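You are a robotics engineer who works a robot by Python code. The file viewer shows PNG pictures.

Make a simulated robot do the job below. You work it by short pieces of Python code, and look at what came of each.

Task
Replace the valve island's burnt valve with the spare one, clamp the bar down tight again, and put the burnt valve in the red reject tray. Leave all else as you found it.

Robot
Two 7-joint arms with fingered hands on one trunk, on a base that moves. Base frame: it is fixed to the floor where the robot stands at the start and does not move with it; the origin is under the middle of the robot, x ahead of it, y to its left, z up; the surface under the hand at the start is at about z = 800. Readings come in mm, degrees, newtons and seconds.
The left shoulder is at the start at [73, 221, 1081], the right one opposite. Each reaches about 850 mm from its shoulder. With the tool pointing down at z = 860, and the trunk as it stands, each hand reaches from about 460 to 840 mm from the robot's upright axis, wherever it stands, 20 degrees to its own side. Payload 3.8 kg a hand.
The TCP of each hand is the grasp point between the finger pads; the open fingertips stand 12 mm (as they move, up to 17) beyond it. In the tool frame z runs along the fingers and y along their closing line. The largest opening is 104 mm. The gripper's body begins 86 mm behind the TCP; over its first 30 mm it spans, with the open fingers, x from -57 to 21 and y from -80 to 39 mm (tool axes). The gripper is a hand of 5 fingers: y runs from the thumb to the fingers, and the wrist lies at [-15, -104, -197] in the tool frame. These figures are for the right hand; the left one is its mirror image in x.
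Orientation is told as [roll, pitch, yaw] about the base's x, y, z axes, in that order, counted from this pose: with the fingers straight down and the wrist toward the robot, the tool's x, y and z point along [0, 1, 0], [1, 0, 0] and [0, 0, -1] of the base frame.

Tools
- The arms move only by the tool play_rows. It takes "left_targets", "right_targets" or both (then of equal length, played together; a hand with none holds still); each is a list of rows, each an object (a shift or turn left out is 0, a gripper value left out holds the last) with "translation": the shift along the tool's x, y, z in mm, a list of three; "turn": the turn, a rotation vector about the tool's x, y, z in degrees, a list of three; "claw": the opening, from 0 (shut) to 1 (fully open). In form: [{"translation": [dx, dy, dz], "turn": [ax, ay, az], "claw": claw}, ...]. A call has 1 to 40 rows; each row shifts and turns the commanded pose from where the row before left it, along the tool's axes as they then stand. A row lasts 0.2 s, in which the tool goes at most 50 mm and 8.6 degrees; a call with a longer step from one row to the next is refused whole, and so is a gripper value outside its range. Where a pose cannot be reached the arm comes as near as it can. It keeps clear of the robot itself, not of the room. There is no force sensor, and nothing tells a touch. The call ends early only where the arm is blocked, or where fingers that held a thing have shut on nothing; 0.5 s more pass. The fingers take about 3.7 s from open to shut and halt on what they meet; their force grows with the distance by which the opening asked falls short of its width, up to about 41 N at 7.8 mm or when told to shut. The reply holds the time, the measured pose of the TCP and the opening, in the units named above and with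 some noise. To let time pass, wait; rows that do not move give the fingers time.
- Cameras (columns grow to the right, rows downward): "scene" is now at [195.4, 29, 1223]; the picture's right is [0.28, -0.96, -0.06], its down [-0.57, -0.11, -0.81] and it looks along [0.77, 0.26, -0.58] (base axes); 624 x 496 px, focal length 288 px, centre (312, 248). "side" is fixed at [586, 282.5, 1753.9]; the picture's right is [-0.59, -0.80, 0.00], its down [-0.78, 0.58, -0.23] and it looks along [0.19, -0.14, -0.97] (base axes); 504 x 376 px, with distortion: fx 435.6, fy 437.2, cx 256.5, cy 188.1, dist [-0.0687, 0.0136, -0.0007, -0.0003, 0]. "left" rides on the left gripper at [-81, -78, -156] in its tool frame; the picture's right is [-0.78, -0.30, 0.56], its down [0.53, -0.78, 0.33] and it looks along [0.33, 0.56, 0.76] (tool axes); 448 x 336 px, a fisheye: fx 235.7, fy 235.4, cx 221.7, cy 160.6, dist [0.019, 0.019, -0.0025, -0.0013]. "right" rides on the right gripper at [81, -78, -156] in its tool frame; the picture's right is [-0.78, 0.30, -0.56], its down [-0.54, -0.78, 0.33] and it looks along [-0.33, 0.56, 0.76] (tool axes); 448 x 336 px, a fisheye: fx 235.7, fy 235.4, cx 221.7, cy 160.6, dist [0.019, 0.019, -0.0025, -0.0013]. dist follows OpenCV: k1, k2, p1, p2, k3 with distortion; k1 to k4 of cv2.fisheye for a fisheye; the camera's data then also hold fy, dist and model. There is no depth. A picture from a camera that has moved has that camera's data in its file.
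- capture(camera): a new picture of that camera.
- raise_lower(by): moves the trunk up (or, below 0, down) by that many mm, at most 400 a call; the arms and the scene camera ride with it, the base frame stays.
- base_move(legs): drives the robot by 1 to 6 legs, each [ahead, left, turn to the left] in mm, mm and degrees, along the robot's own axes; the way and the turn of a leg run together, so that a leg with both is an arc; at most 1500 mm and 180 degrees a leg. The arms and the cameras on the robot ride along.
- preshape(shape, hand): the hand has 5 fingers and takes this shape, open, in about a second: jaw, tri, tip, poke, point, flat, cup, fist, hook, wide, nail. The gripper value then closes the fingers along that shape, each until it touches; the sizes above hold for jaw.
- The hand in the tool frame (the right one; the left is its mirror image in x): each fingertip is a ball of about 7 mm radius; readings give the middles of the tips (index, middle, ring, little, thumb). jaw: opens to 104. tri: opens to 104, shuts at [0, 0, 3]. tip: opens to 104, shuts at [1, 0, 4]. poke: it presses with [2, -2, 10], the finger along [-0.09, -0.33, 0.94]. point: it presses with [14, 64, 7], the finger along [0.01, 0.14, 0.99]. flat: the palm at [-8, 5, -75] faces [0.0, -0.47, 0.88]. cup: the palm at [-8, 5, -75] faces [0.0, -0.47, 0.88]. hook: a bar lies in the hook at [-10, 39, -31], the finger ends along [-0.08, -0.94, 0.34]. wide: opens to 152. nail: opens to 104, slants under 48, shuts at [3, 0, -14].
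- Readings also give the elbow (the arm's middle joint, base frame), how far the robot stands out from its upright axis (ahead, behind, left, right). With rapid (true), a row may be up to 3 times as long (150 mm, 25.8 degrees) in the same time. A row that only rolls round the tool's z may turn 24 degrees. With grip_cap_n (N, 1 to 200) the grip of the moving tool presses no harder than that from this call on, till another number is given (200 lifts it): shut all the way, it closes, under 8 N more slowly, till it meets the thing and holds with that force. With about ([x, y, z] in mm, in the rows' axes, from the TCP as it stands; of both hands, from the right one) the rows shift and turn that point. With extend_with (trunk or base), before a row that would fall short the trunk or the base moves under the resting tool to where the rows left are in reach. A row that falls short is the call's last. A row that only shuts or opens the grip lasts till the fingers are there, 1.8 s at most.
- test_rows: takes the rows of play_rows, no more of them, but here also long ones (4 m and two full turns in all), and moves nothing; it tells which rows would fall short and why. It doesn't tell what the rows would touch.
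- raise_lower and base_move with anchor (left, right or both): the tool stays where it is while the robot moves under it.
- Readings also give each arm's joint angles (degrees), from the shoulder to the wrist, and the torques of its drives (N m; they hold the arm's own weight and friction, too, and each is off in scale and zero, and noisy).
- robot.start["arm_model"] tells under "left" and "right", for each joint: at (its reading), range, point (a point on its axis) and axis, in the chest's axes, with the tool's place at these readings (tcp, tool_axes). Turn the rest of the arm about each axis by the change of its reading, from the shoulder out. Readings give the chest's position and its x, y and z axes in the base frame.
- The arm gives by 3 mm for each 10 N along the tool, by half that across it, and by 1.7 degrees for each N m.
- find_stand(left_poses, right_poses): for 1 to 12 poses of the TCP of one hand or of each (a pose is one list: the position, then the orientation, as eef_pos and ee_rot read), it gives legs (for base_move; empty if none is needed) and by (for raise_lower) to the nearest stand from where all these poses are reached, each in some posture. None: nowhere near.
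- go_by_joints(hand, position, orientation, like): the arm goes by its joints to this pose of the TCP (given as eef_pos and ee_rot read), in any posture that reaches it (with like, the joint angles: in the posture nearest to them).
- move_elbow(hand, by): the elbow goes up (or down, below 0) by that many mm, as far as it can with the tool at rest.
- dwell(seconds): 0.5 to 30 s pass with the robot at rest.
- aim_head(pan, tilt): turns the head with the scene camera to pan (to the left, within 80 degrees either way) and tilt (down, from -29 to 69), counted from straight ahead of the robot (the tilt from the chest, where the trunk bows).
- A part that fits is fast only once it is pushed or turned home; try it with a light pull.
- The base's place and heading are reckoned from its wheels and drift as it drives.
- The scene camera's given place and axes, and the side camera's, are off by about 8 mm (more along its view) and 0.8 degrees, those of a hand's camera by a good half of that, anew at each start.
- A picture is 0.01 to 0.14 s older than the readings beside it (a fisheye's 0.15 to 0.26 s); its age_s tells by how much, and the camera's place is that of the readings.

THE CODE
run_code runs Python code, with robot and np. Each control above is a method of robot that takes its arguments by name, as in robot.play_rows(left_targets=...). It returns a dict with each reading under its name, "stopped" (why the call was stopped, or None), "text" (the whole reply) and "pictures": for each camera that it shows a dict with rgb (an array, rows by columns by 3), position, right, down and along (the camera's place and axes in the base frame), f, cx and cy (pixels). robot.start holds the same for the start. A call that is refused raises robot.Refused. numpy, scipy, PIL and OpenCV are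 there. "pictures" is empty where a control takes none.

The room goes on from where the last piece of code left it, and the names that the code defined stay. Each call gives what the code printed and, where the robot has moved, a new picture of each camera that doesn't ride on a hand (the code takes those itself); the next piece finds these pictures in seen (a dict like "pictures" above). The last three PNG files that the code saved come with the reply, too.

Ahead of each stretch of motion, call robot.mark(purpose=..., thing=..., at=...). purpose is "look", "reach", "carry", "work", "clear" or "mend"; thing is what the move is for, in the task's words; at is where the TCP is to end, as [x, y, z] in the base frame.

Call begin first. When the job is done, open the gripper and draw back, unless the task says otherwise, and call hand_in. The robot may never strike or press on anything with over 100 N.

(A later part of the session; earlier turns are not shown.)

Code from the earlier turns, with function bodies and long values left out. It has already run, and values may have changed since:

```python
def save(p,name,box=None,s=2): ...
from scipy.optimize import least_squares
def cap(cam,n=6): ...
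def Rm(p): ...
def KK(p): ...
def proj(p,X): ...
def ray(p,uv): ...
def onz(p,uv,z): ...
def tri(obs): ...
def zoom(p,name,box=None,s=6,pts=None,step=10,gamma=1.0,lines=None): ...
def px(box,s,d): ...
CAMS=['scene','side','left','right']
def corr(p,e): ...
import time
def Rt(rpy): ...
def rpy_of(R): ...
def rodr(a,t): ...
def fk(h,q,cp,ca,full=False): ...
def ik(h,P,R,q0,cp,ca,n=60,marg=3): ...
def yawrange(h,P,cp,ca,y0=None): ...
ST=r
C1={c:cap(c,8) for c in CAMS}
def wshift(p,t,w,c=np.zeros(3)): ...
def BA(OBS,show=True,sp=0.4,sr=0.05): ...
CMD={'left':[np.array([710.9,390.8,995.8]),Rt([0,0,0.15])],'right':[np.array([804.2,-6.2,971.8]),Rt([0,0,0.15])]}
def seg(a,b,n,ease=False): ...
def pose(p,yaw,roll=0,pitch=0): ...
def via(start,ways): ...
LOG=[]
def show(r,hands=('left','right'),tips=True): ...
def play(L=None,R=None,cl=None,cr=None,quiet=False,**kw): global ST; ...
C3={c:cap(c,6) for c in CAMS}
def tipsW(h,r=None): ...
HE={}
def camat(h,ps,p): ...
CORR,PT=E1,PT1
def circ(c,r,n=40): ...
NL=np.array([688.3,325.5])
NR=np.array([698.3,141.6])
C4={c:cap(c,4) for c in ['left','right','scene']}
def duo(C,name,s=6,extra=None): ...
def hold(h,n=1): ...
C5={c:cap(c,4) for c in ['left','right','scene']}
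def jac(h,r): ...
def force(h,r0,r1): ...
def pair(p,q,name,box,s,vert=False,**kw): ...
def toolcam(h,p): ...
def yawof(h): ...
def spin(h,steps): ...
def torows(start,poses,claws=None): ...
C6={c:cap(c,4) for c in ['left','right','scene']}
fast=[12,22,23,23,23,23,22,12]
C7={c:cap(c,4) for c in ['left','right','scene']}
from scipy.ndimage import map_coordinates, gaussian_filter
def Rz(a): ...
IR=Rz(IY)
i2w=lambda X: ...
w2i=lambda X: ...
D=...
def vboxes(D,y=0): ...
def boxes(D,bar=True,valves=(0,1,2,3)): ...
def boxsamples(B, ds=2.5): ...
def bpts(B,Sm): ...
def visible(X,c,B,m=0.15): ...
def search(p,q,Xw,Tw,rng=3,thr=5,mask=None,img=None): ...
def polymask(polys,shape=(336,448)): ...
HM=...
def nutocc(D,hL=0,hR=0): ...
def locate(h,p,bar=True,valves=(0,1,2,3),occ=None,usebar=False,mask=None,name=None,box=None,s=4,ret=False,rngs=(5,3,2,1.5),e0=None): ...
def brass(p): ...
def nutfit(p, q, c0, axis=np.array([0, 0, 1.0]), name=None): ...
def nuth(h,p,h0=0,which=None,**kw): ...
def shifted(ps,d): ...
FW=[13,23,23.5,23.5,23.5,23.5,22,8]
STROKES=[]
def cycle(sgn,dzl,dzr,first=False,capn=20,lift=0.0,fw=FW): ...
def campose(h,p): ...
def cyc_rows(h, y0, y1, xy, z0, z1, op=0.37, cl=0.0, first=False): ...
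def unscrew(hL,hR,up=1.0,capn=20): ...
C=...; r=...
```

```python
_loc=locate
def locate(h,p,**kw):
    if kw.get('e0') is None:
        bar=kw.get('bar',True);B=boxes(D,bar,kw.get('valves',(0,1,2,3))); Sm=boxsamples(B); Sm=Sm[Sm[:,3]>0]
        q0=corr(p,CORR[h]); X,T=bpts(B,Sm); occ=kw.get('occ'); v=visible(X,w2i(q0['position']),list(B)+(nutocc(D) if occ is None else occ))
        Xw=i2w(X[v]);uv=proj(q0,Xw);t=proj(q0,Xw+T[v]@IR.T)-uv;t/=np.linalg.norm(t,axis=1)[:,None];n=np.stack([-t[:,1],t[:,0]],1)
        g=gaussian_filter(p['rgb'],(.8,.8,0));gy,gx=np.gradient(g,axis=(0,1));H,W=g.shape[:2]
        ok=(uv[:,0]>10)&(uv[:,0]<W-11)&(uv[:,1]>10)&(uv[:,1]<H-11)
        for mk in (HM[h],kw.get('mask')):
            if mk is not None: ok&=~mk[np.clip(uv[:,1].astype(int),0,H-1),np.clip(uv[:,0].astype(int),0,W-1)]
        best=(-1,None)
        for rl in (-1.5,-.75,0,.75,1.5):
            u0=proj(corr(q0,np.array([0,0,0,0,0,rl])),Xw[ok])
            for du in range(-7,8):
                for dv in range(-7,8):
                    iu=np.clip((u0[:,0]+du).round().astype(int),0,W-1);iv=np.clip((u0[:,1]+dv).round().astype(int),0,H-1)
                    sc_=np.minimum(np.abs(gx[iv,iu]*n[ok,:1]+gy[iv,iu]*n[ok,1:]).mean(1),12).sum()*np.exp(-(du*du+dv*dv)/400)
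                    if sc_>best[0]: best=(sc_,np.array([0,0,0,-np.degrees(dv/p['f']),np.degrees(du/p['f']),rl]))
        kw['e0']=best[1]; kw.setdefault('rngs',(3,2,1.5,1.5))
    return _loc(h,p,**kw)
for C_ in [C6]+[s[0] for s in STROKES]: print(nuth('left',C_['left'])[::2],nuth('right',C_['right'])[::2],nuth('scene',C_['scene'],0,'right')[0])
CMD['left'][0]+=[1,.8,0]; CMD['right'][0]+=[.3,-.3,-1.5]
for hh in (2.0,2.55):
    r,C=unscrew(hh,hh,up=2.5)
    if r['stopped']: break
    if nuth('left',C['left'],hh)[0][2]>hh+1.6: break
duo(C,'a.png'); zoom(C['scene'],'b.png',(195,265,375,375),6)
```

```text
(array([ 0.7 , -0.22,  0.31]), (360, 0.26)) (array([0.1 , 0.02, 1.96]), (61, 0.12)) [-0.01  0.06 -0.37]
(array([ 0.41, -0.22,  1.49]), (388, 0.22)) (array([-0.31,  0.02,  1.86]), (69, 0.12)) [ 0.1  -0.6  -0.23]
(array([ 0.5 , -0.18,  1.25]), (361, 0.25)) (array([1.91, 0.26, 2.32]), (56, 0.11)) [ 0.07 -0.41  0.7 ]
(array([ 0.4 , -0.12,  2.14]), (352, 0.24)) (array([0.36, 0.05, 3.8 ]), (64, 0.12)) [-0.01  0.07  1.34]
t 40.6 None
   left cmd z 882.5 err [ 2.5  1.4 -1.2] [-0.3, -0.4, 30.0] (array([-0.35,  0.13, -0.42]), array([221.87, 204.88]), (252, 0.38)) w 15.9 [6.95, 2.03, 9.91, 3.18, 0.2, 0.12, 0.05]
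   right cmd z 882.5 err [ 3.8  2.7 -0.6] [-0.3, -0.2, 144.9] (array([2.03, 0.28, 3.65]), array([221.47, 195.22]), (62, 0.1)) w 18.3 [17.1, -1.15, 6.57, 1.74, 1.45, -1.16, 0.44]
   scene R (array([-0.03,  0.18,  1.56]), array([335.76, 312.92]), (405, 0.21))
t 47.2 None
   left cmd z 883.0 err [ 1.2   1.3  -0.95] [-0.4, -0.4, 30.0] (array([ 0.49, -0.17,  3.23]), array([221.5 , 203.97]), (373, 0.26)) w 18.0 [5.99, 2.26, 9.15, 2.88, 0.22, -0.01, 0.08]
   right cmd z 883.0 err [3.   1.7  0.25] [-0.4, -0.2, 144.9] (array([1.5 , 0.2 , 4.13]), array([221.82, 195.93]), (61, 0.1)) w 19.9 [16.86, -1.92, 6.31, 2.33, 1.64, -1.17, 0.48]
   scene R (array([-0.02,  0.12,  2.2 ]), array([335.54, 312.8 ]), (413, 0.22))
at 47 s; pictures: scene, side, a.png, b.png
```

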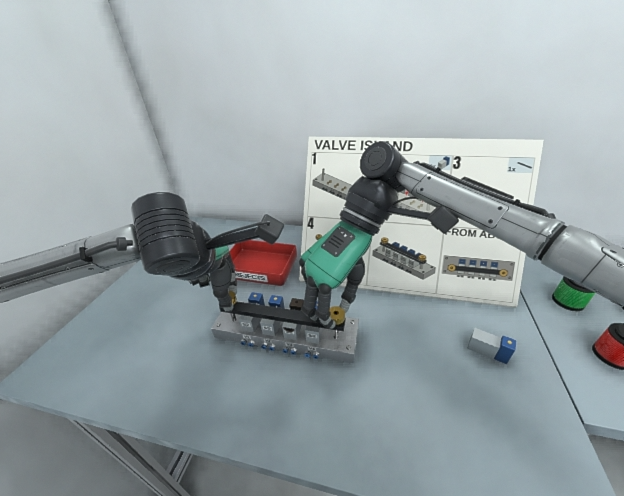

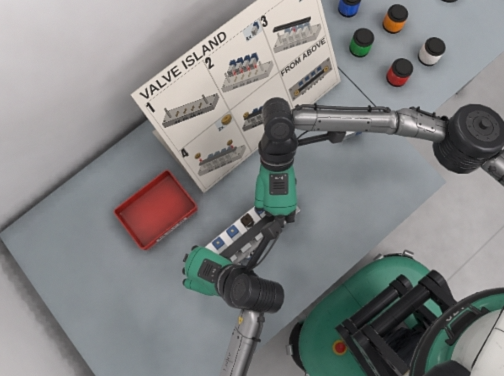

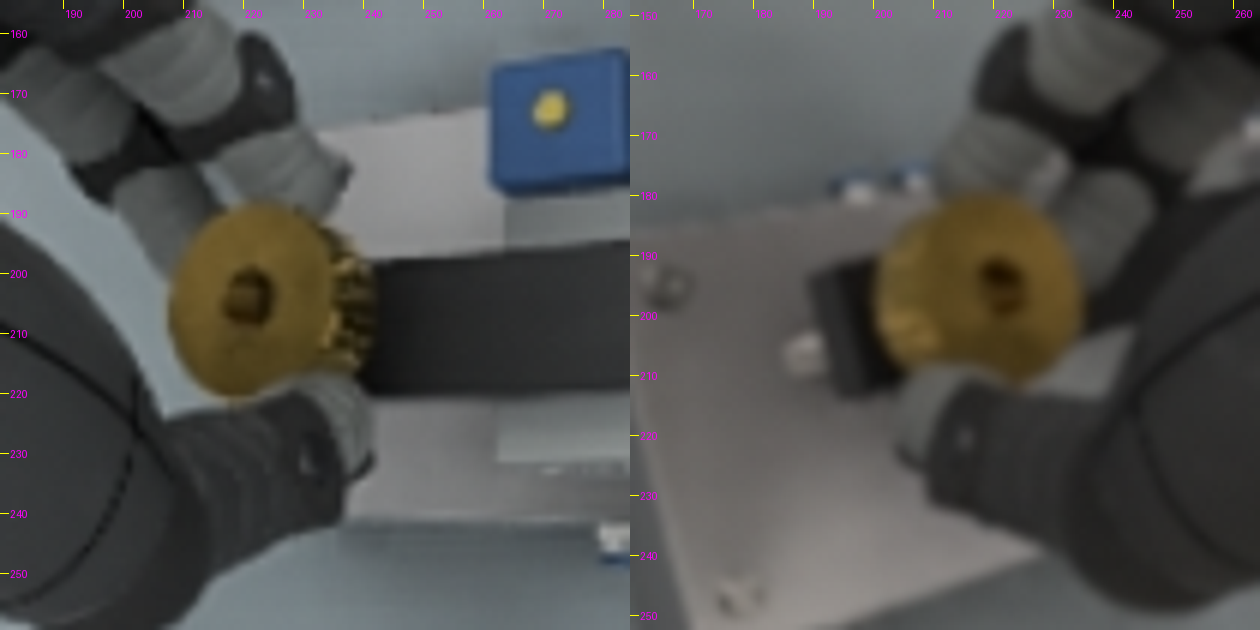

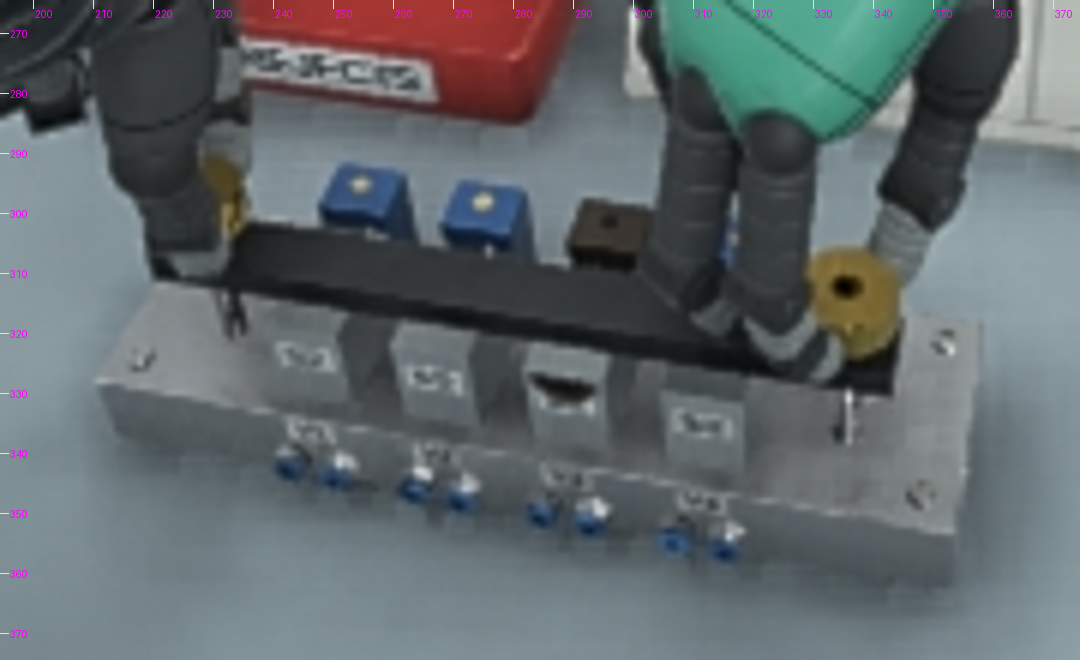

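```python
for C_,r_ in STROKES:
    print(r_['chest position'],r_['chest axes'][0])
    for h in ['left','right']:
        P_,R_=fk(h,r_[h+'_joint angles'],[244,39.5,1088.5],[[0.9757, 0.0026, -0.219], [-0.0027, 1.0, -0.0002], [0.219, 0.0008, 0.9757]])
        q=locate(h,C_[h]); tc=toolcam(h,C_[h]); Rv=Rm(q).T@Rm(tc); Pv=q['position']-Rv@tc['position']
        print('  ',h,'read',r_[h+'_eef_pos'],'cam',campose(h,C_[h])[0],'fk',P_,'vis',Pv,rpy_of(Rv),r_[h+'_joint angles'])
```

```text
[244.6, 40.5, 1087.9] [0.9754, 0.0027, -0.2204]
   left read [688.4, 324.0, 877.4] cam [688.01 323.95 878.53] fk [687.15 322.49 879.13] vis [687.71 324.2  877.73] [-0.29  0.26 18.1 ] [72.7, 79.6, -59.7, 133.0, 51.7, -81.2, 71.8]
   right read [700.4, 142.2, 878.1] cam [698.43 140.73 877.31] fk [698.4  141.1  878.98] vis [697.   140.26 877.61] [  0.29  -0.26 133.23] [95.6, 5.9, -79.4, 63.3, 115.3, -86.4, -76.5]
[246.2, 41.7, 1089.0] [0.975, 0.0026, -0.2221]
   left read [689.8, 326.7, 880.9] cam [689.29 325.86 880.  ] fk [687.89 325.43 883.19] vis [689.3  327.4  879.71] [-0.54  0.3  26.79] [75.0, 75.1, -61.0, 132.1, 49.2, -91.6, 82.2]
   right read [700.1, 142.3, 879.1] cam [700.28 142.12 878.99] fk [698.86 141.12 881.06] vis [699.8  142.42 876.45] [  1.49  -1.22 142.05] [97.2, 0.8, -80.6, 55.1, 117.6, -93.7, -88.6]
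[246.2, 40.7, 1089.8] [0.9754, 0.0026, -0.2204]
   left read [689.8, 326.1, 881.8] cam [688.95 327.19 879.66] fk [687.89 325.09 882.33] vis [688.47 326.68 879.7 ] [-0.31  0.25 29.36] [74.0, 74.6, -60.0, 131.9, 49.0, -92.2, 81.9]
   right read [699.9, 142.0, 879.8] cam [698.57 142.5  879.24] fk [699.27 141.21 881.01] vis [698.07 141.64 879.39] [  0.1   -0.17 144.53] [98.3, 0.7, -82.5, 54.8, 119.3, -93.1, -89.2]
[247.2, 41.0, 1088.5] [0.9748, 0.0027, -0.2229]
   left read [690.8, 326.9, 881.3] cam [689.75 328.29 881.91] fk [687.57 324.86 884.66] vis [687.59 325.88 879.6 ] [-0.31 -1.71 28.38] [74.3, 75.1, -60.1, 132.4, 49.0, -91.8, 82.4]
   right read [702.1, 144.3, 881.9] cam [699.85 142.08 881.57] fk [699.27 141.66 885.58] vis [700.03 143.04 880.07] [  1.01  -0.83 142.66] [99.0, 0.7, -82.8, 54.9, 119.9, -93.1, -89.0]
[246.9, 40.5, 1088.8] [0.975, 0.0026, -0.2223]
   left read [689.5, 326.8, 882.1] cam [688.88 326.39 881.88] fk [686.68 324.27 884.14] vis [688.13 326.69 881.07] [-0.69  0.12 28.3 ] [73.4, 75.0, -59.2, 132.5, 49.0, -92.0, 82.4]
   right read [701.3, 143.3, 883.3] cam [699.8  142.25 882.59] fk [698.26 142.21 884.65] vis [698.9  142.77 880.54] [  0.68  -0.39 143.57] [97.5, 0.5, -80.3, 55.1, 117.3, -94.1, -88.3]
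at 47 s; pictures: none, as the robot has not moved
```

```python
def vispose(h,q):
    tc=toolcam(h,q); Rv=Rm(q).T@Rm(tc); return [q['position']-Rv@tc['position'],Rv]
def caps(cams,n=3):
    time.sleep(0.7); return {c:cap(c,n) for c in cams}
def unscrew(hL,hR,up=1.0,capn=20):
    L,cl=cyc_rows('left',-130,30,NL,878+hL,878+hL+up);R,cr=cyc_rows('right',-15,145,NR,878+hR,878+hR+up)
    r=play(L,R,cl,cr,quiet=True,grip_cap_n=capn)
    C=caps(['scene','left','right']); STROKES.append((C,r))
    print('stroke',len(STROKES)+1,'t',r['t'],r['stopped'],'chest',r['chest position'])
    hs=[]
    for h,hh in [('left',hL),('right',hR)]:
        a=nuth(h,C[h],hh); hs.append(a[0][2])
        print('  ',h,'cmd z',round(CMD[h][0][2],1),'err',campose(h,C[h])[0]-CMD[h][0],a,'w',r[h+'_grip_width'],r[h+'_joint torques'])
    a=nuth('scene',C['scene'],hR,'right'); print('   scene R',a); hs.append(a[0][2])
    return r,C,hs
CMD['right'][0]+=[.7,.4,0]
for k in range(3):
    hh=0.55*(len(STROKES)+1)
    r,C,hs=unscrew(hh,hh,up=2.5)
    if r['stopped'] or abs(hs[0]-hh-.55)>0.9 or abs(hs[2]+1-hh-.55)>1: break
duo(C,'a.png'); zoom(C['scene'],'b.png',(195,265,375,375),6)
```

```text
stroke 7 t 53.9 None chest [246.7, 40.9, 1087.1]
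   left cmd z 883.8 err [ 1.75  0.92 -0.04] (array([ 0.33, -0.1 ,  2.74]), array([222.14, 206.44]), (357, 0.28)) w 17.1 [6.54, 2.86, 10.2, 2.77, 0.28, -0.18, 0.06]
   right cmd z 883.8 err [ 1.26 -1.5  -1.15] (array([1.01, 0.13, 5.13]), array([223.3 , 195.77]), (64, 0.14)) w 18.6 [16.93, -2.19, 6.9, 2.7, 1.77, -1.36, 0.56]
   scene R (array([-0.01,  0.08,  2.61]), array([335.58, 312.09]), (409, 0.23))
at 54 s; pictures: scene, side, a.png, b.png
```

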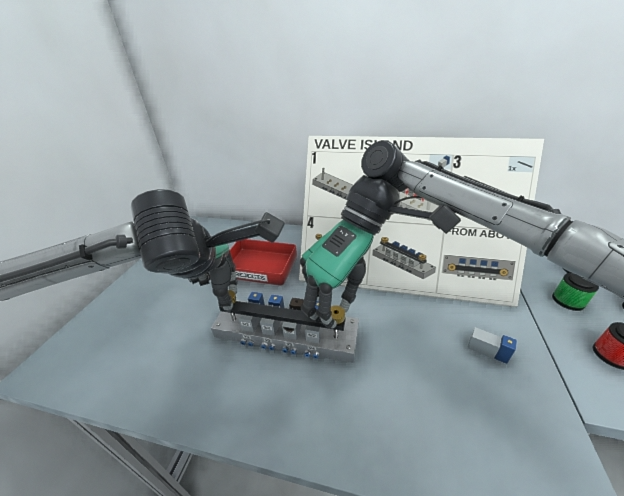

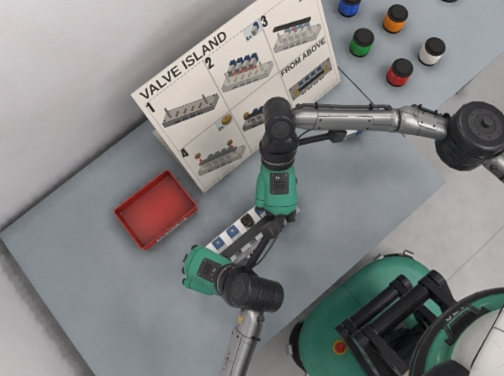

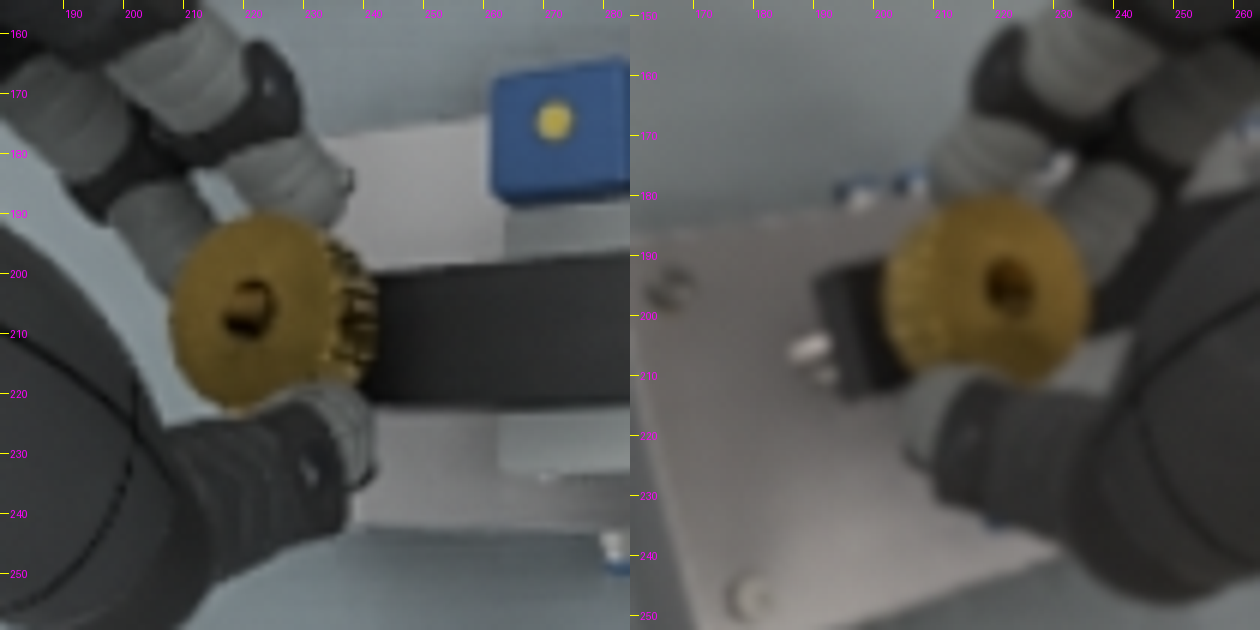

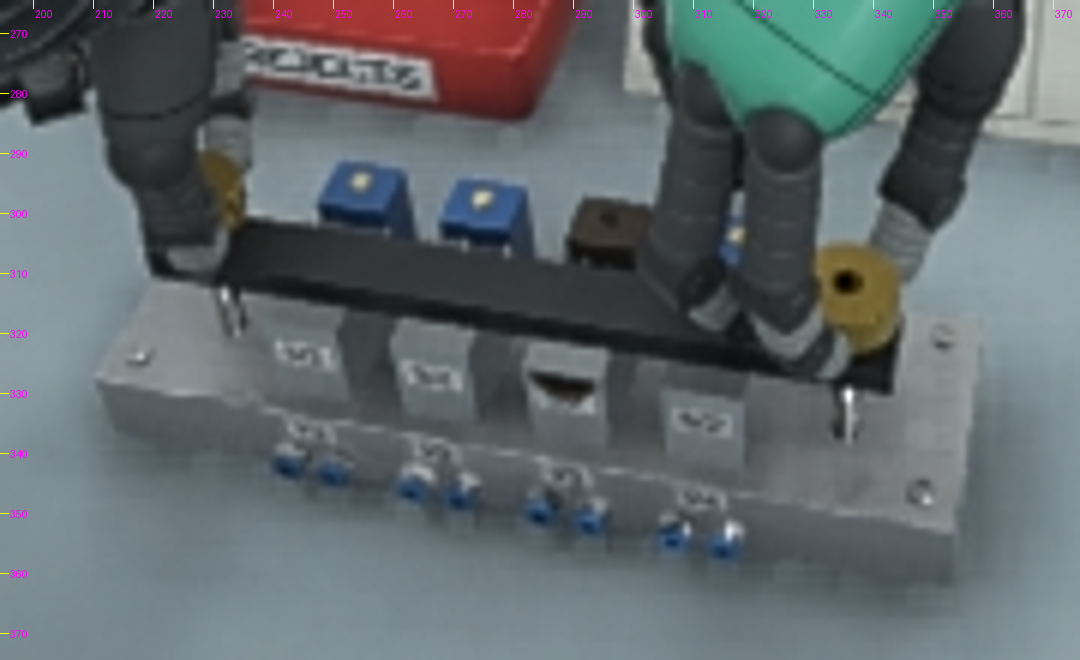

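```python
def scene_h(p,s,h0):
    q=locate('scene',p); c0=i2w([0,s*D['sy'],D['nz']]); d=c0-q['position']; d[2]=0; d/=np.linalg.norm(d); e2=np.cross([0,0,1],d)
    a=np.radians(np.arange(-60,-9,5) if s>0 else np.arange(-60,20,5)); U=np.cos(a)[:,None]*d+np.sin(a)[:,None]*e2; X=c0+U*D['nr']; x=np.array([h0]); im=brass(p)
    for rng in (3,2):
        uv,n,ok,g=search(p,q,X+[0,0,x[0]],np.cross([0,0,1],U),rng,8,img=im)
        x=least_squares(lambda x:((proj(q,X[ok]+[0,0,x[0]])-uv[ok])*n[ok]).sum(1)/.3,x,loss='cauchy').x
    return round(float(x[0]),2)
for i,C_ in enumerate([C1,C6]+[s[0] for s in STROKES]): print(i,scene_h(C_['scene'],1,i*.5),scene_h(C_['scene'],-1,i*.5))
for k in range(2):
    hh=0.53*(len(STROKES)+1)
    r,C,hs=unscrew(hh,hh,up=2.5); print(scene_h(C['scene'],1,hh),scene_h(C['scene'],-1,hh))
    if r['stopped'] or abs(hs[0]-hh)>1.5 or abs(hs[2]+1-hh-.53)>1: break
duo(C,'a.png'); zoom(C['scene'],'b.png',(195,265,375,375),6)
```

```text
0 -1.61 -1.15
1 -1.57 -0.58
2 -0.29 -0.3
3 -0.43 0.53
4 0.22 1.1
5 1.06 1.21
6 1.69 1.81
7 1.83 2.32
stroke 8 t 61.0 None chest [247.5, 41.9, 1088.0]
   left cmd z 884.2 err [ 1.13  2.08 -0.79] (array([ 0.65, -0.2 ,  3.87]), array([222.59, 205.5 ]), (367, 0.25)) w 17.5 [6.54, 1.97, 9.75, 3.25, 0.15, 0.43, 0.05]
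   right cmd z 884.2 err [2.33 0.13 0.46] (array([0.87, 0.13, 6.4 ]), array([222.39, 194.34]), (61, 0.11)) w 19.2 [16.48, -2.9, 6.41, 2.89, 2.28, -1.87, 0.7]
   scene R (array([-0.02,  0.13,  3.25]), array([335.71, 312.4 ]), (411, 0.23))
2.28 2.9
stroke 9 t 67.6 None chest [246.6, 42.0, 1088.8]
   left cmd z 884.7 err [-0.07  0.66 -1.39] (array([ 0.58, -0.2 ,  4.76]), array([221.62, 204.54]), (368, 0.27)) w 17.6 [6.88, 2.23, 9.88, 2.45, -0.01, 0.21, 0.07]
   right cmd z 884.7 err [ 2.68  0.81 -0.65] (array([0.9 , 0.13, 7.6 ]), array([222.24, 194.73]), (65, 0.13)) w 20.5 [15.84, -2.33, 6.01, 2.24, 1.87, -1.38, 0.54]
   scene R (array([-0.04,  0.22,  4.81]), array([335.64, 311.72]), (411, 0.24))
2.92 4.26
at 68 s; pictures: scene, side, a.png, b.png
```

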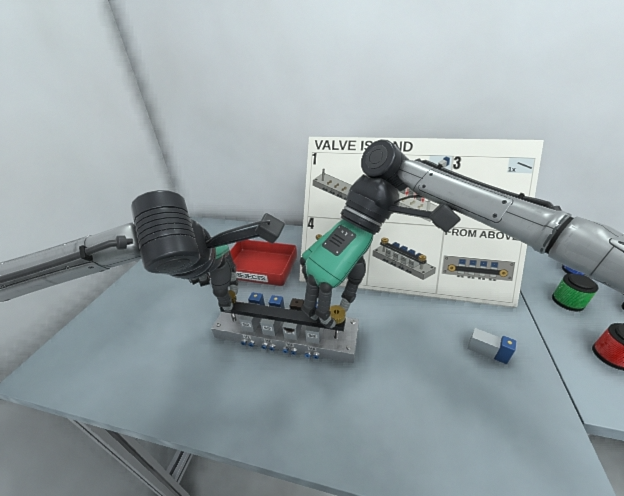

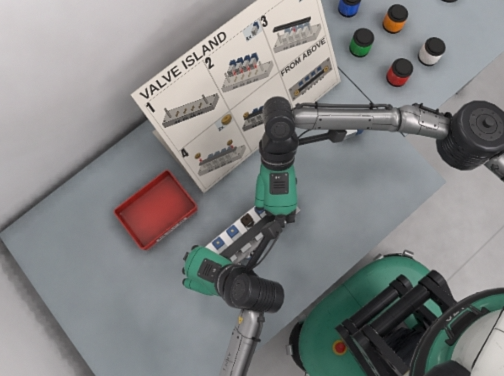

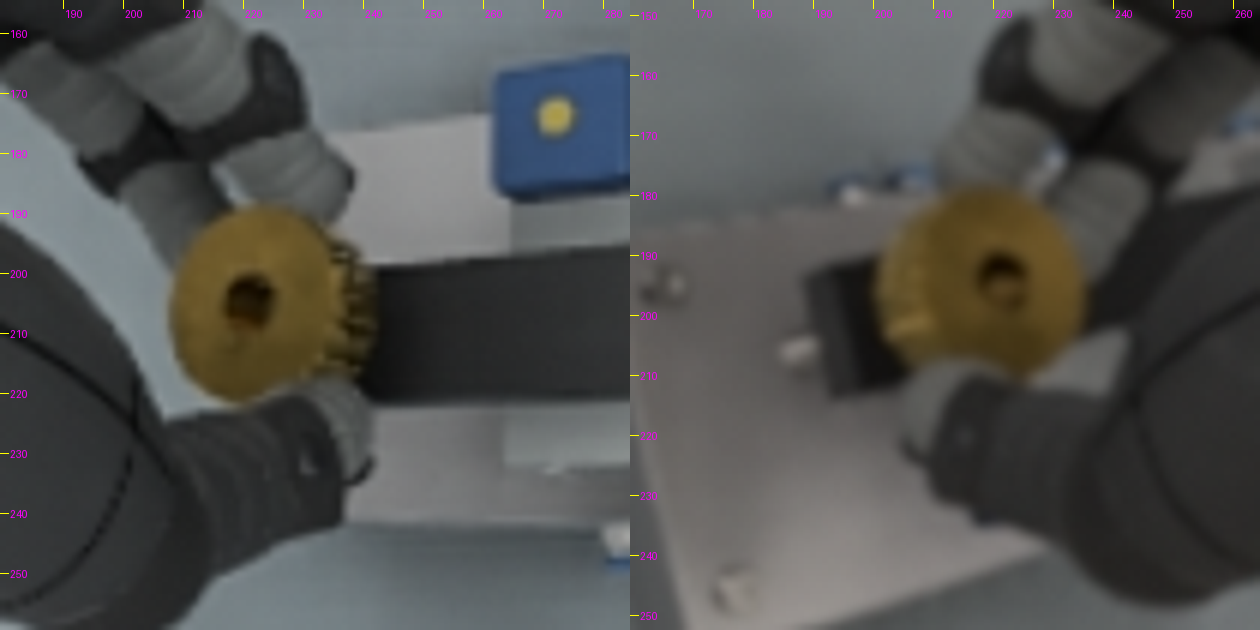

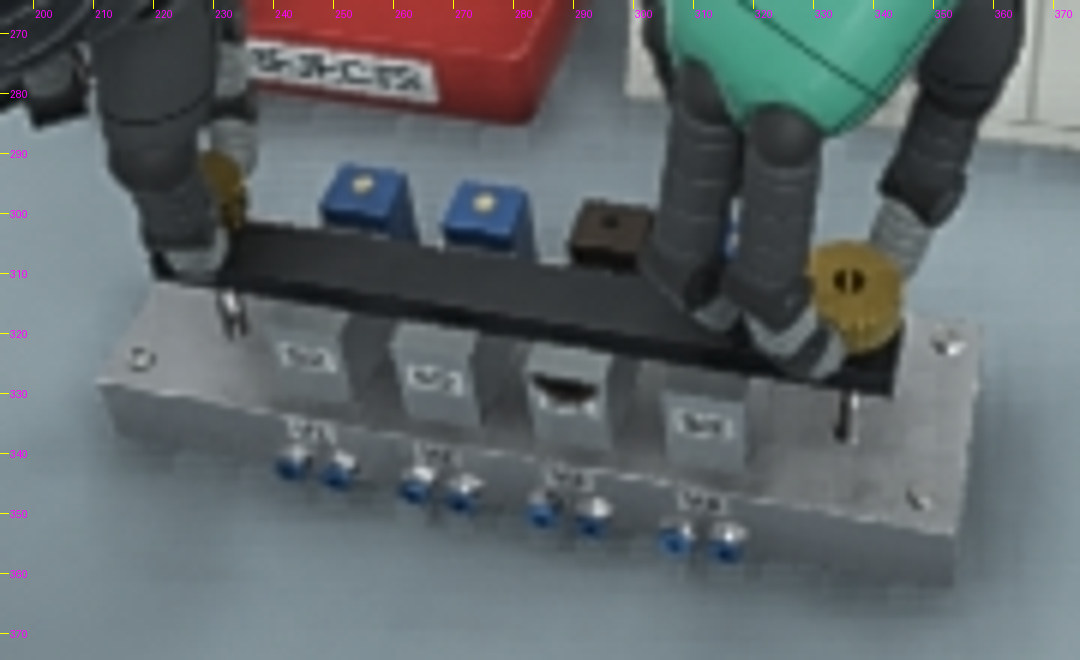

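```python
r=play(shifted(hold('left'),[0,0,3]),shifted(hold('right'),[0,0,3]))
C=caps(['scene','left','right'])
print(scene_h(C['scene'],1,5),scene_h(C['scene'],-1,6),nuth('left',C['left'],6),nuth('right',C['right'],8),r['chest position'])
duo(C,'a.png'); zoom(C['scene'],'b.png',(195,265,375,375),6)
```

```text
t 68.0 stopped None
left [690.2, 324.6, 884.2] [-0.1, 0.0, 29.9] err [ 1.9  -0.9  -3.54] w 17.5 elb [379.3, 535.0, 1044.1]
   tips [[-9.9, 15.3, 4.6], [8.0, 16.1, 3.9], [25.1, -3.0, -66.2], [37.0, -6.4, -70.3], [0.3, -18.8, 2.3]] 
   q [73.3, 74.8, -58.5, 132.3, 49.4, -92.5, 81.7] tq [7.63, 2.5, 12.14, 3.31, -0.39, 0.57, 0.11]
right [699.6, 144.2, 887.0] [-0.3, -0.1, 144.9] err [ 1.3   2.6  -0.74] w 20.5 elb [577.3, -157.6, 1070.1]
   tips [[9.2, 17.9, 2.9], [-8.9, 15.9, 3.3], [-25.0, -4.7, -66.0], [-37.0, -5.7, -70.5], [-1.3, -16.7, 2.5]] 
   q [100.1, 1.0, -84.1, 55.4, 121.6, -92.6, -88.8] tq [16.67, -1.45, 7.28, 2.5, 1.85, -0.97, 0.55]
2.68 5.0 (array([ 0.66, -0.21,  4.4 ]), array([221.79, 204.26]), (362, 0.26)) (array([0.24, 0.03, 8.16]), array([222.41, 195.42]), (62, 0.13)) [247.1, 41.9, 1088.7]
at 68 s; pictures: scene, side, a.png, b.png
```

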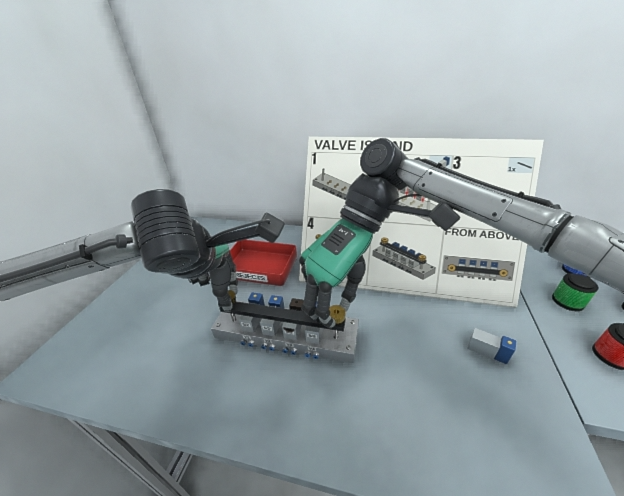

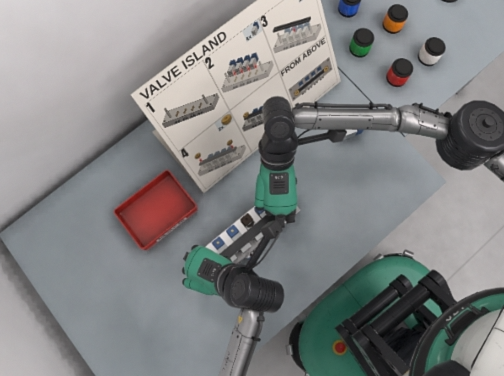

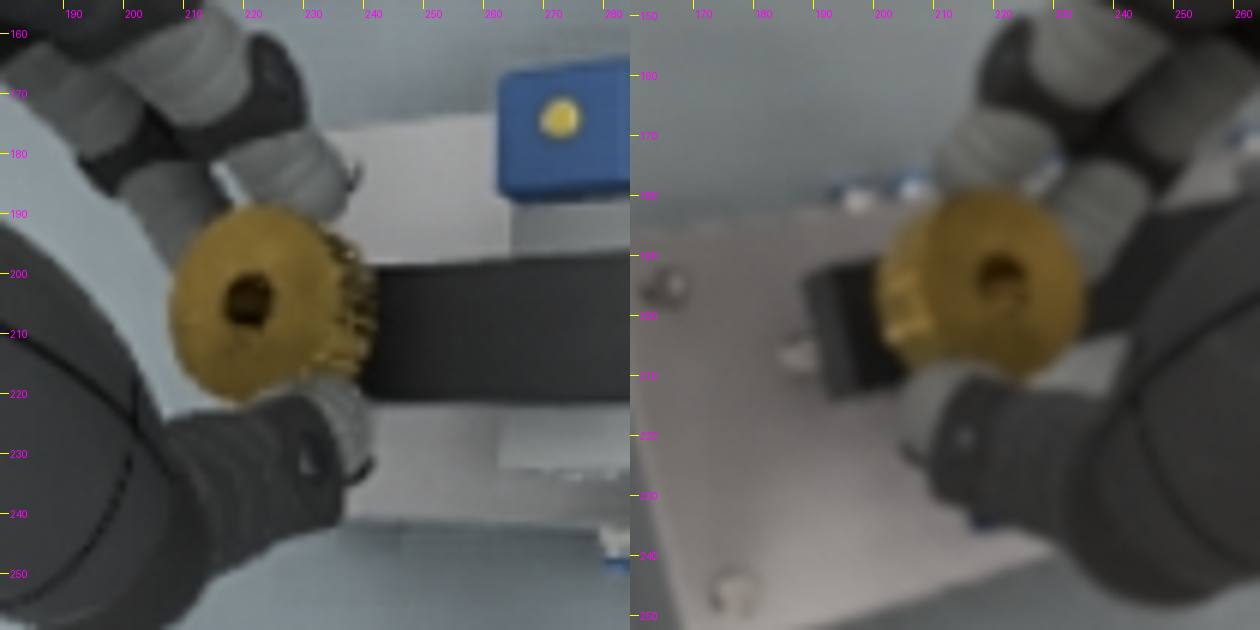

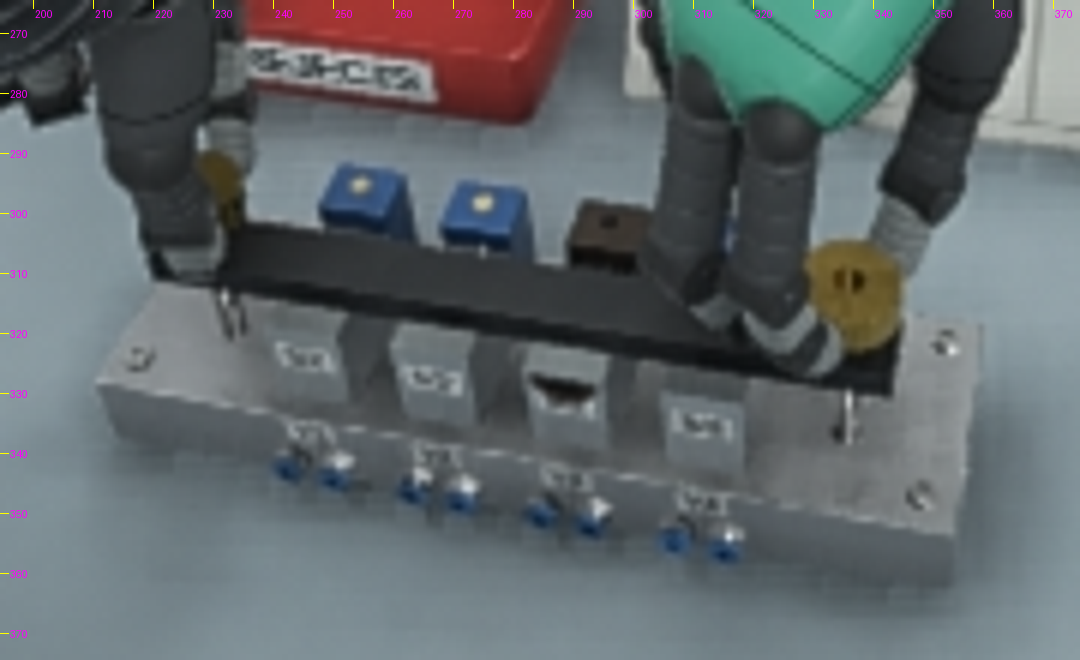

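```python
rp=ST; r9=STROKES[-1][1]
r=play(shifted(hold('left'),[0,0,-5])*2,shifted(hold('right'),[0,0,-5])*2,0.37,0.37)
FREE_END=r
for h in ['left','right']:
    print(h,'pull',force(h,r,rp)[0],[force(h,r,s[1])[0] for s in STROKES[1:]])
C=caps(['scene','left','right'])
print(scene_h(C['scene'],1,4),scene_h(C['scene'],-1,4),nuth('left',C['left'],5),nuth('right',C['right'],6),r['chest position'])
for h in ['left','right']:
    v=vispose(h,locate(h,C[h])); print(h,v[0]-CMD[h][0],rpy_of(v[1]))
duo(C,'a.png')
```

```text
t 69.0 stopped None
left [687.0, 323.8, 883.8] [-0.2, -0.1, 29.6] err [-1.3  -1.7   1.06] w 35.4 elb [377.7, 535.3, 1044.1]
   tips [[-9.8, 23.1, 3.4], [8.1, 24.7, 4.0], [25.4, -4.9, -63.6], [36.5, -6.5, -69.0], [0.6, -25.4, 1.1]] 
   q [73.0, 74.7, -58.7, 132.5, 49.1, -92.4, 81.9] tq [6.21, 3.51, 9.63, 0.96, -0.87, 0.02, 0.03]
right [696.8, 141.7, 882.5] [0.0, -0.1, 144.9] err [-1.5   0.1  -0.24] w 35.6 elb [574.5, -157.2, 1066.7]
   tips [[9.0, 25.4, 4.0], [-9.0, 23.7, 3.6], [-25.6, -5.8, -63.1], [-37.2, -5.0, -69.0], [0.0, -24.6, 3.4]] 
   q [99.6, 1.0, -84.2, 55.5, 121.4, -92.7, -88.7] tq [16.03, -0.88, 6.49, 0.71, 0.7, -0.11, 0.22]
left pull [ 4.12  4.65 -7.55] [array([2.98, 1.99, 0.86]), array([-0.14,  0.49,  1.04]), array([ 5.85,  4.06, -3.64]), array([ 5.19,  3.29, -1.38]), array([ 6.95,  3.11, -3.92]), array([ 4.27,  4.82, -2.49]), array([ 4.02,  3.48, -2.44])]
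right pull [ 5.44  1.25 -3.8 ] [array([ 7.42,  0.18, -2.25]), array([ 6.49,  4.09, -0.53]), array([ 4.4 ,  2.78, -3.17]), array([ 5.67,  2.16, -2.48]), array([ 6.37,  2.64, -3.53]), array([ 9.59,  3.37, -3.68]), array([ 7.37,  2.19, -1.67])]
2.28 3.18 (array([ 0.94, -0.31,  5.44]), array([220.32, 201.69]), (368, 0.22)) (array([0.3 , 0.03, 7.37]), array([225.88, 199.13]), (71, 0.14)) [244.5, 40.6, 1089.2]
left [-1.5  -0.07  0.09] [-0.37 -0.12 29.26]
right [-3.47 -2.07  0.58] [  0.62  -0.26 144.64]
at 69 s; pictures: scene, side, a.png
```

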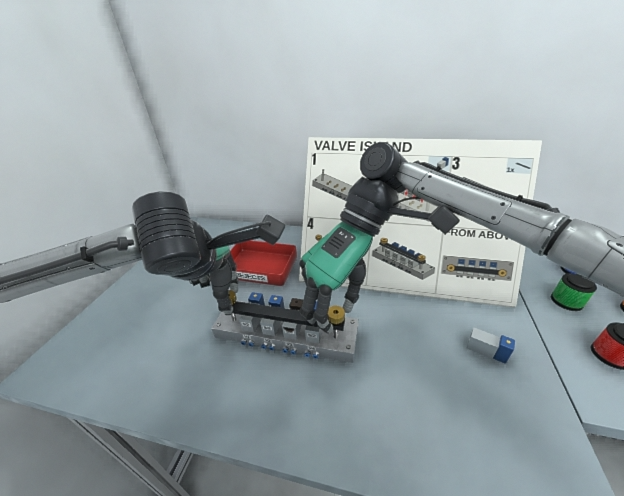

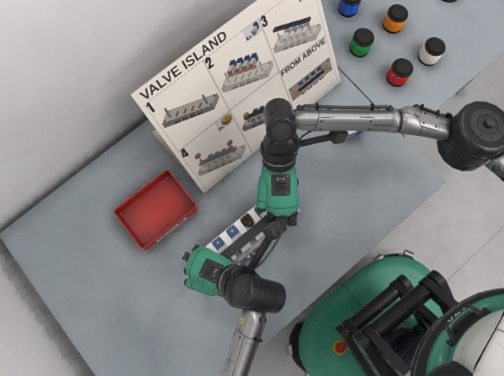

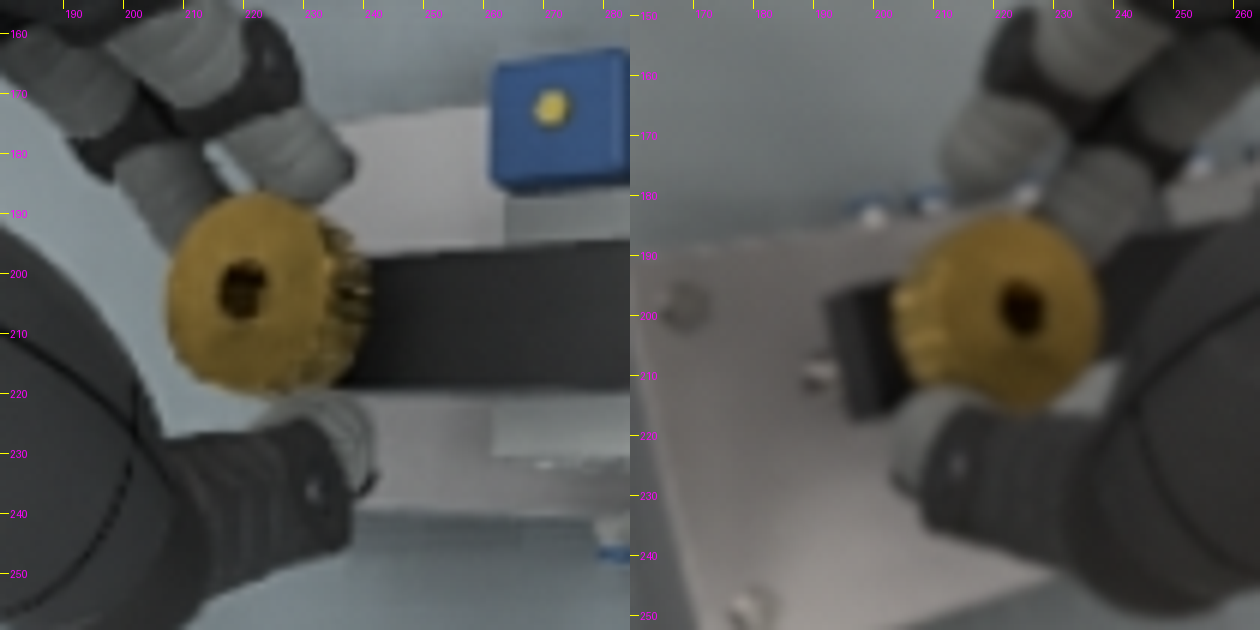

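```python
CMD['left'][0]+=[-1.5,-.8,0]; CMD['right'][0]+=[-2.7,-1.2,0]
L,cl=cyc_rows('left',-130,30,NL,882.3,885.5)
R=[pose([*NR,882.5],145)]*10+[pose([*NR,882.5+i*.8],145) for i in range(1,9)]
r=play(L,R,cl,list(cl),grip_cap_n=20)
C=caps(['scene','left','right']); STROKES.append((C,r))
print(scene_h(C['scene'],1,4),scene_h(C['scene'],-1,8),nuth('left',C['left'],6),nuth('right',C['right'],10),r['chest position'])
for h in ['left','right']: print(h,force(h,FREE_END,r)[0])
duo(C,'a.png'); zoom(C['scene'],'b.png',(195,265,375,375),6)
```

```text
t 74.6 stopped None
left [687.8, 325.5, 887.6] [-0.3, -0.2, 30.0] err [-0.5  0.   2.1] w 18.7 elb [378.2, 535.9, 1044.1]
   tips [[-8.8, 16.1, 4.0], [9.9, 15.8, 4.2], [24.6, -5.0, -64.9], [37.2, -5.2, -69.7], [-0.3, -18.4, 2.9]] 
   q [74.4, 74.9, -59.4, 132.3, 49.7, -92.4, 81.9] tq [6.87, 3.09, 9.54, 0.97, -0.78, 0.05, 0.04]
right [698.9, 141.5, 892.3] [0.2, -0.1, 144.9] err [ 0.6 -0.1  3.4] w 21.9 elb [576.1, -150.0, 1067.9]
   tips [[9.1, 16.9, 2.9], [-9.1, 16.9, 4.0], [-25.1, -4.6, -64.5], [-36.7, -6.3, -69.7], [0.0, -17.6, 2.3]] 
   q [100.2, 0.3, -83.7, 54.2, 121.4, -93.7, -88.6] tq [16.45, -0.1, 6.48, 0.9, 0.8, 0.02, 0.25]
6.1 10.36 (array([ 0.81, -0.29,  6.68]), array([220.54, 203.1 ]), (375, 0.25)) (array([ 0.38,  0.05, 13.45]), array([224.13, 196.34]), (68, 0.1)) [244.9, 40.7, 1088.7]
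left [ 0.34  0.41 -0.3 ]
right [-0.26 -0.39 -0.6 ]
at 75 s; pictures: scene, side, a.png, b.png
```

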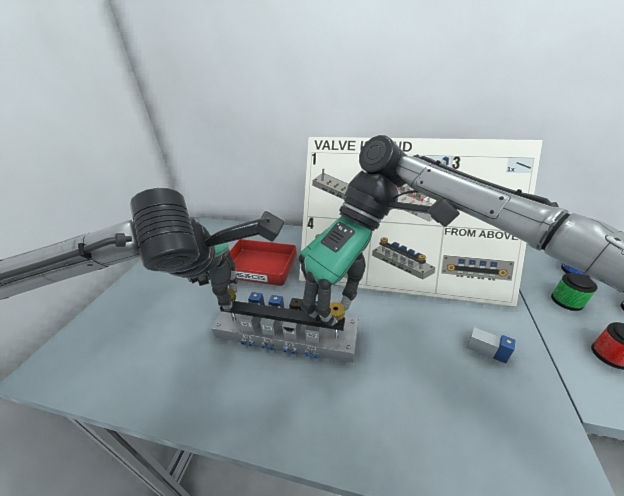

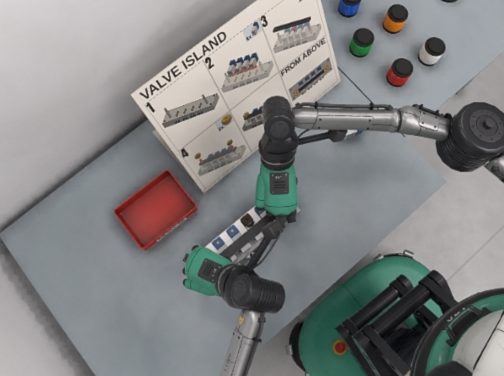

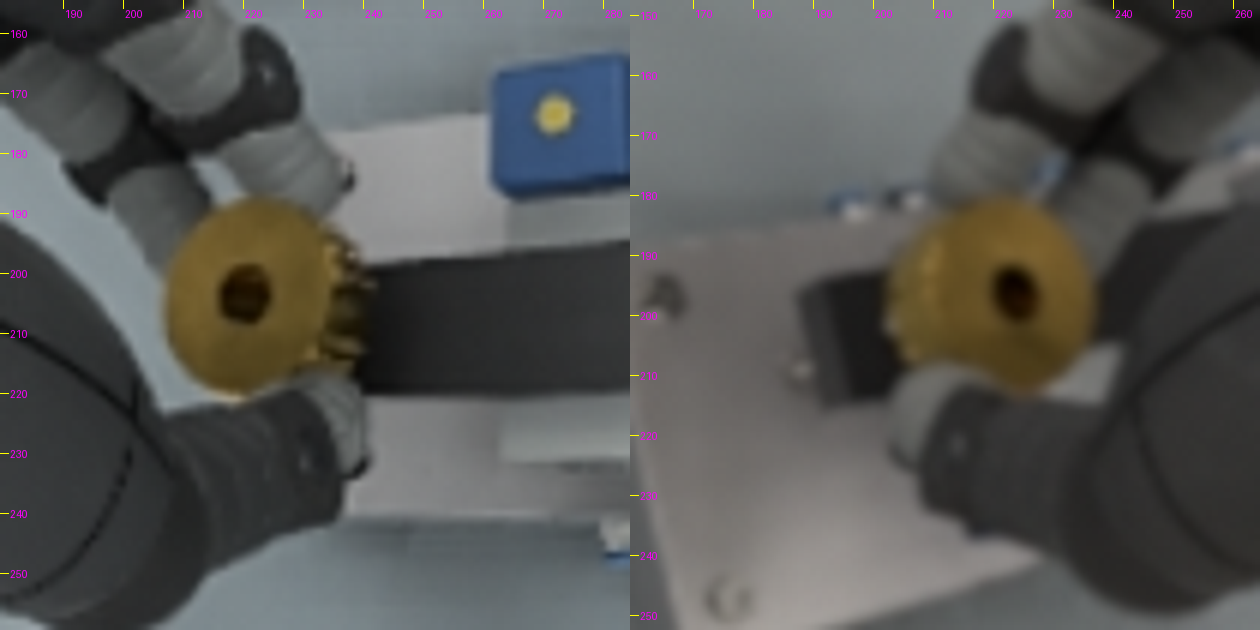

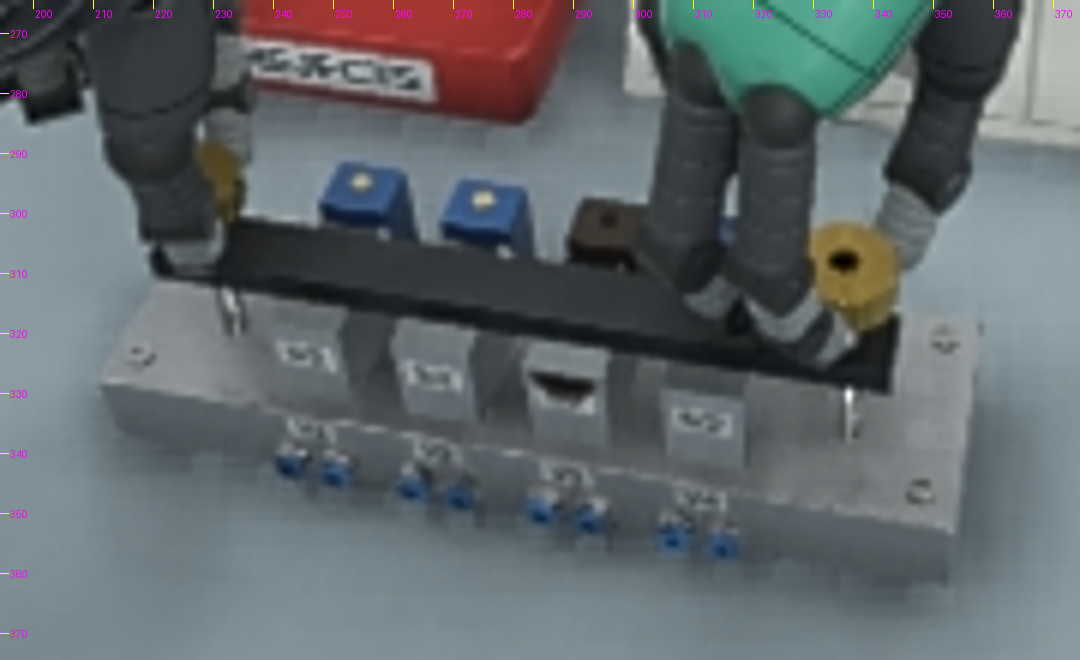

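```python
REF_NUT={h:(dict(C[h]),[CMD[h][0].copy(),CMD[h][1].copy()]) for h in ['left','right']}
CMD['left'][0]+=[0,0,1.4]; CMD['right'][0]+=[0,0,1.5]
PL=np.array([680,415.]);PR=np.array([665,20.])
L=[pose([*NL,z],30) for z in (891,897,905,913)]
R=[pose([*NR,z],145) for z in (894,900,907,914)]
def curve(a,pts,yaws,n):
    # smooth path through points (first is the start), eased
    from scipy.interpolate import PchipInterpolator
    P=np.vstack([a[0],pts]); Y=np.r_[rpy_of(a[1])[2],yaws]
    d=np.r_[0,np.cumsum(np.maximum(np.linalg.norm(np.diff(P,axis=0),axis=1),3*np.abs(np.diff(Y))))]; d/=d[-1]
    s=np.arange(1,n+1)/n; s=0.45*s+0.55*(3*s*s-2*s**3)
    return [pose(p,y) for p,y in zip(PchipInterpolator(d,P)(s),PchipInterpolator(d,Y)(s))]
L+=curve(L[-1],[[684,375,912],[680,412,870],[*PL,820]],[24,16,10],12)
R+=curve(R[-1],[[682,80,914],[666,25,872],[*PR,820]],[125,103,90],12)
print(robot.test_rows(left_targets=torows(CMD['left'],L),right_targets=torows(CMD['right'],R))['text'])
robot.mark(purpose='carry',thing='thumb nuts (set aside on the table)',at=[*PL,811])
r=play(L,R); rf=r
C=caps(CAMS,5); C8=C
duo(C,'a.png'); zoom(C['scene'],'b.png',(150,245,450,400),4)
```

```text
every row is in reach
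left fingertips at the last pose, as now bent (base frame): [[697.0, 409.0, 816.0], [694.0, 428.0, 816.0], [671.0, 439.0, 885.0], [668.0, 450.0, 890.0], [662.0, 412.0, 817.0]]
right fingertips at the last pose, as now bent (base frame): [[657.0, 37.0, 818.0], [675.0, 37.0, 817.0], [691.0, 15.0, 886.0], [703.0, 14.0, 891.0], [666.0, 2.0, 818.0]]
t 79.2 stopped None
left [679.5, 414.5, 820.0] [0.1, 0.1, 10.0] err [-0.5 -0.5  0. ] w 19.3 elb [285.6, 554.5, 1093.8]
   tips [[-8.8, 16.1, 4.0], [8.1, 15.2, 4.1], [25.0, -5.4, -66.1], [37.2, -5.2, -69.7], [-1.0, -19.1, 3.0]] 
   q [64.2, 95.9, -64.5, 126.6, 54.8, -52.5, 55.3] tq [5.13, 6.46, 10.93, 0.45, -0.58, 0.53, 0.06]
right [665.1, 19.6, 820.5] [-0.1, 0.0, 89.9] err [ 0.1 -0.4  0.5] w 21.5 elb [511.4, -367.4, 1047.4]
   tips [[8.0, 16.7, 4.5], [-9.1, 16.9, 4.0], [-24.8, -3.6, -64.5], [-36.7, -6.3, -69.7], [-0.2, -19.1, 2.9]] 
   q [94.4, 44.8, -90.4, 108.4, 101.4, -53.3, -33.0] tq [13.66, -0.26, 8.34, 1.03, 0.39, 0.58, 0.28]
at 79 s; pictures: scene, side, a.png, b.png
```

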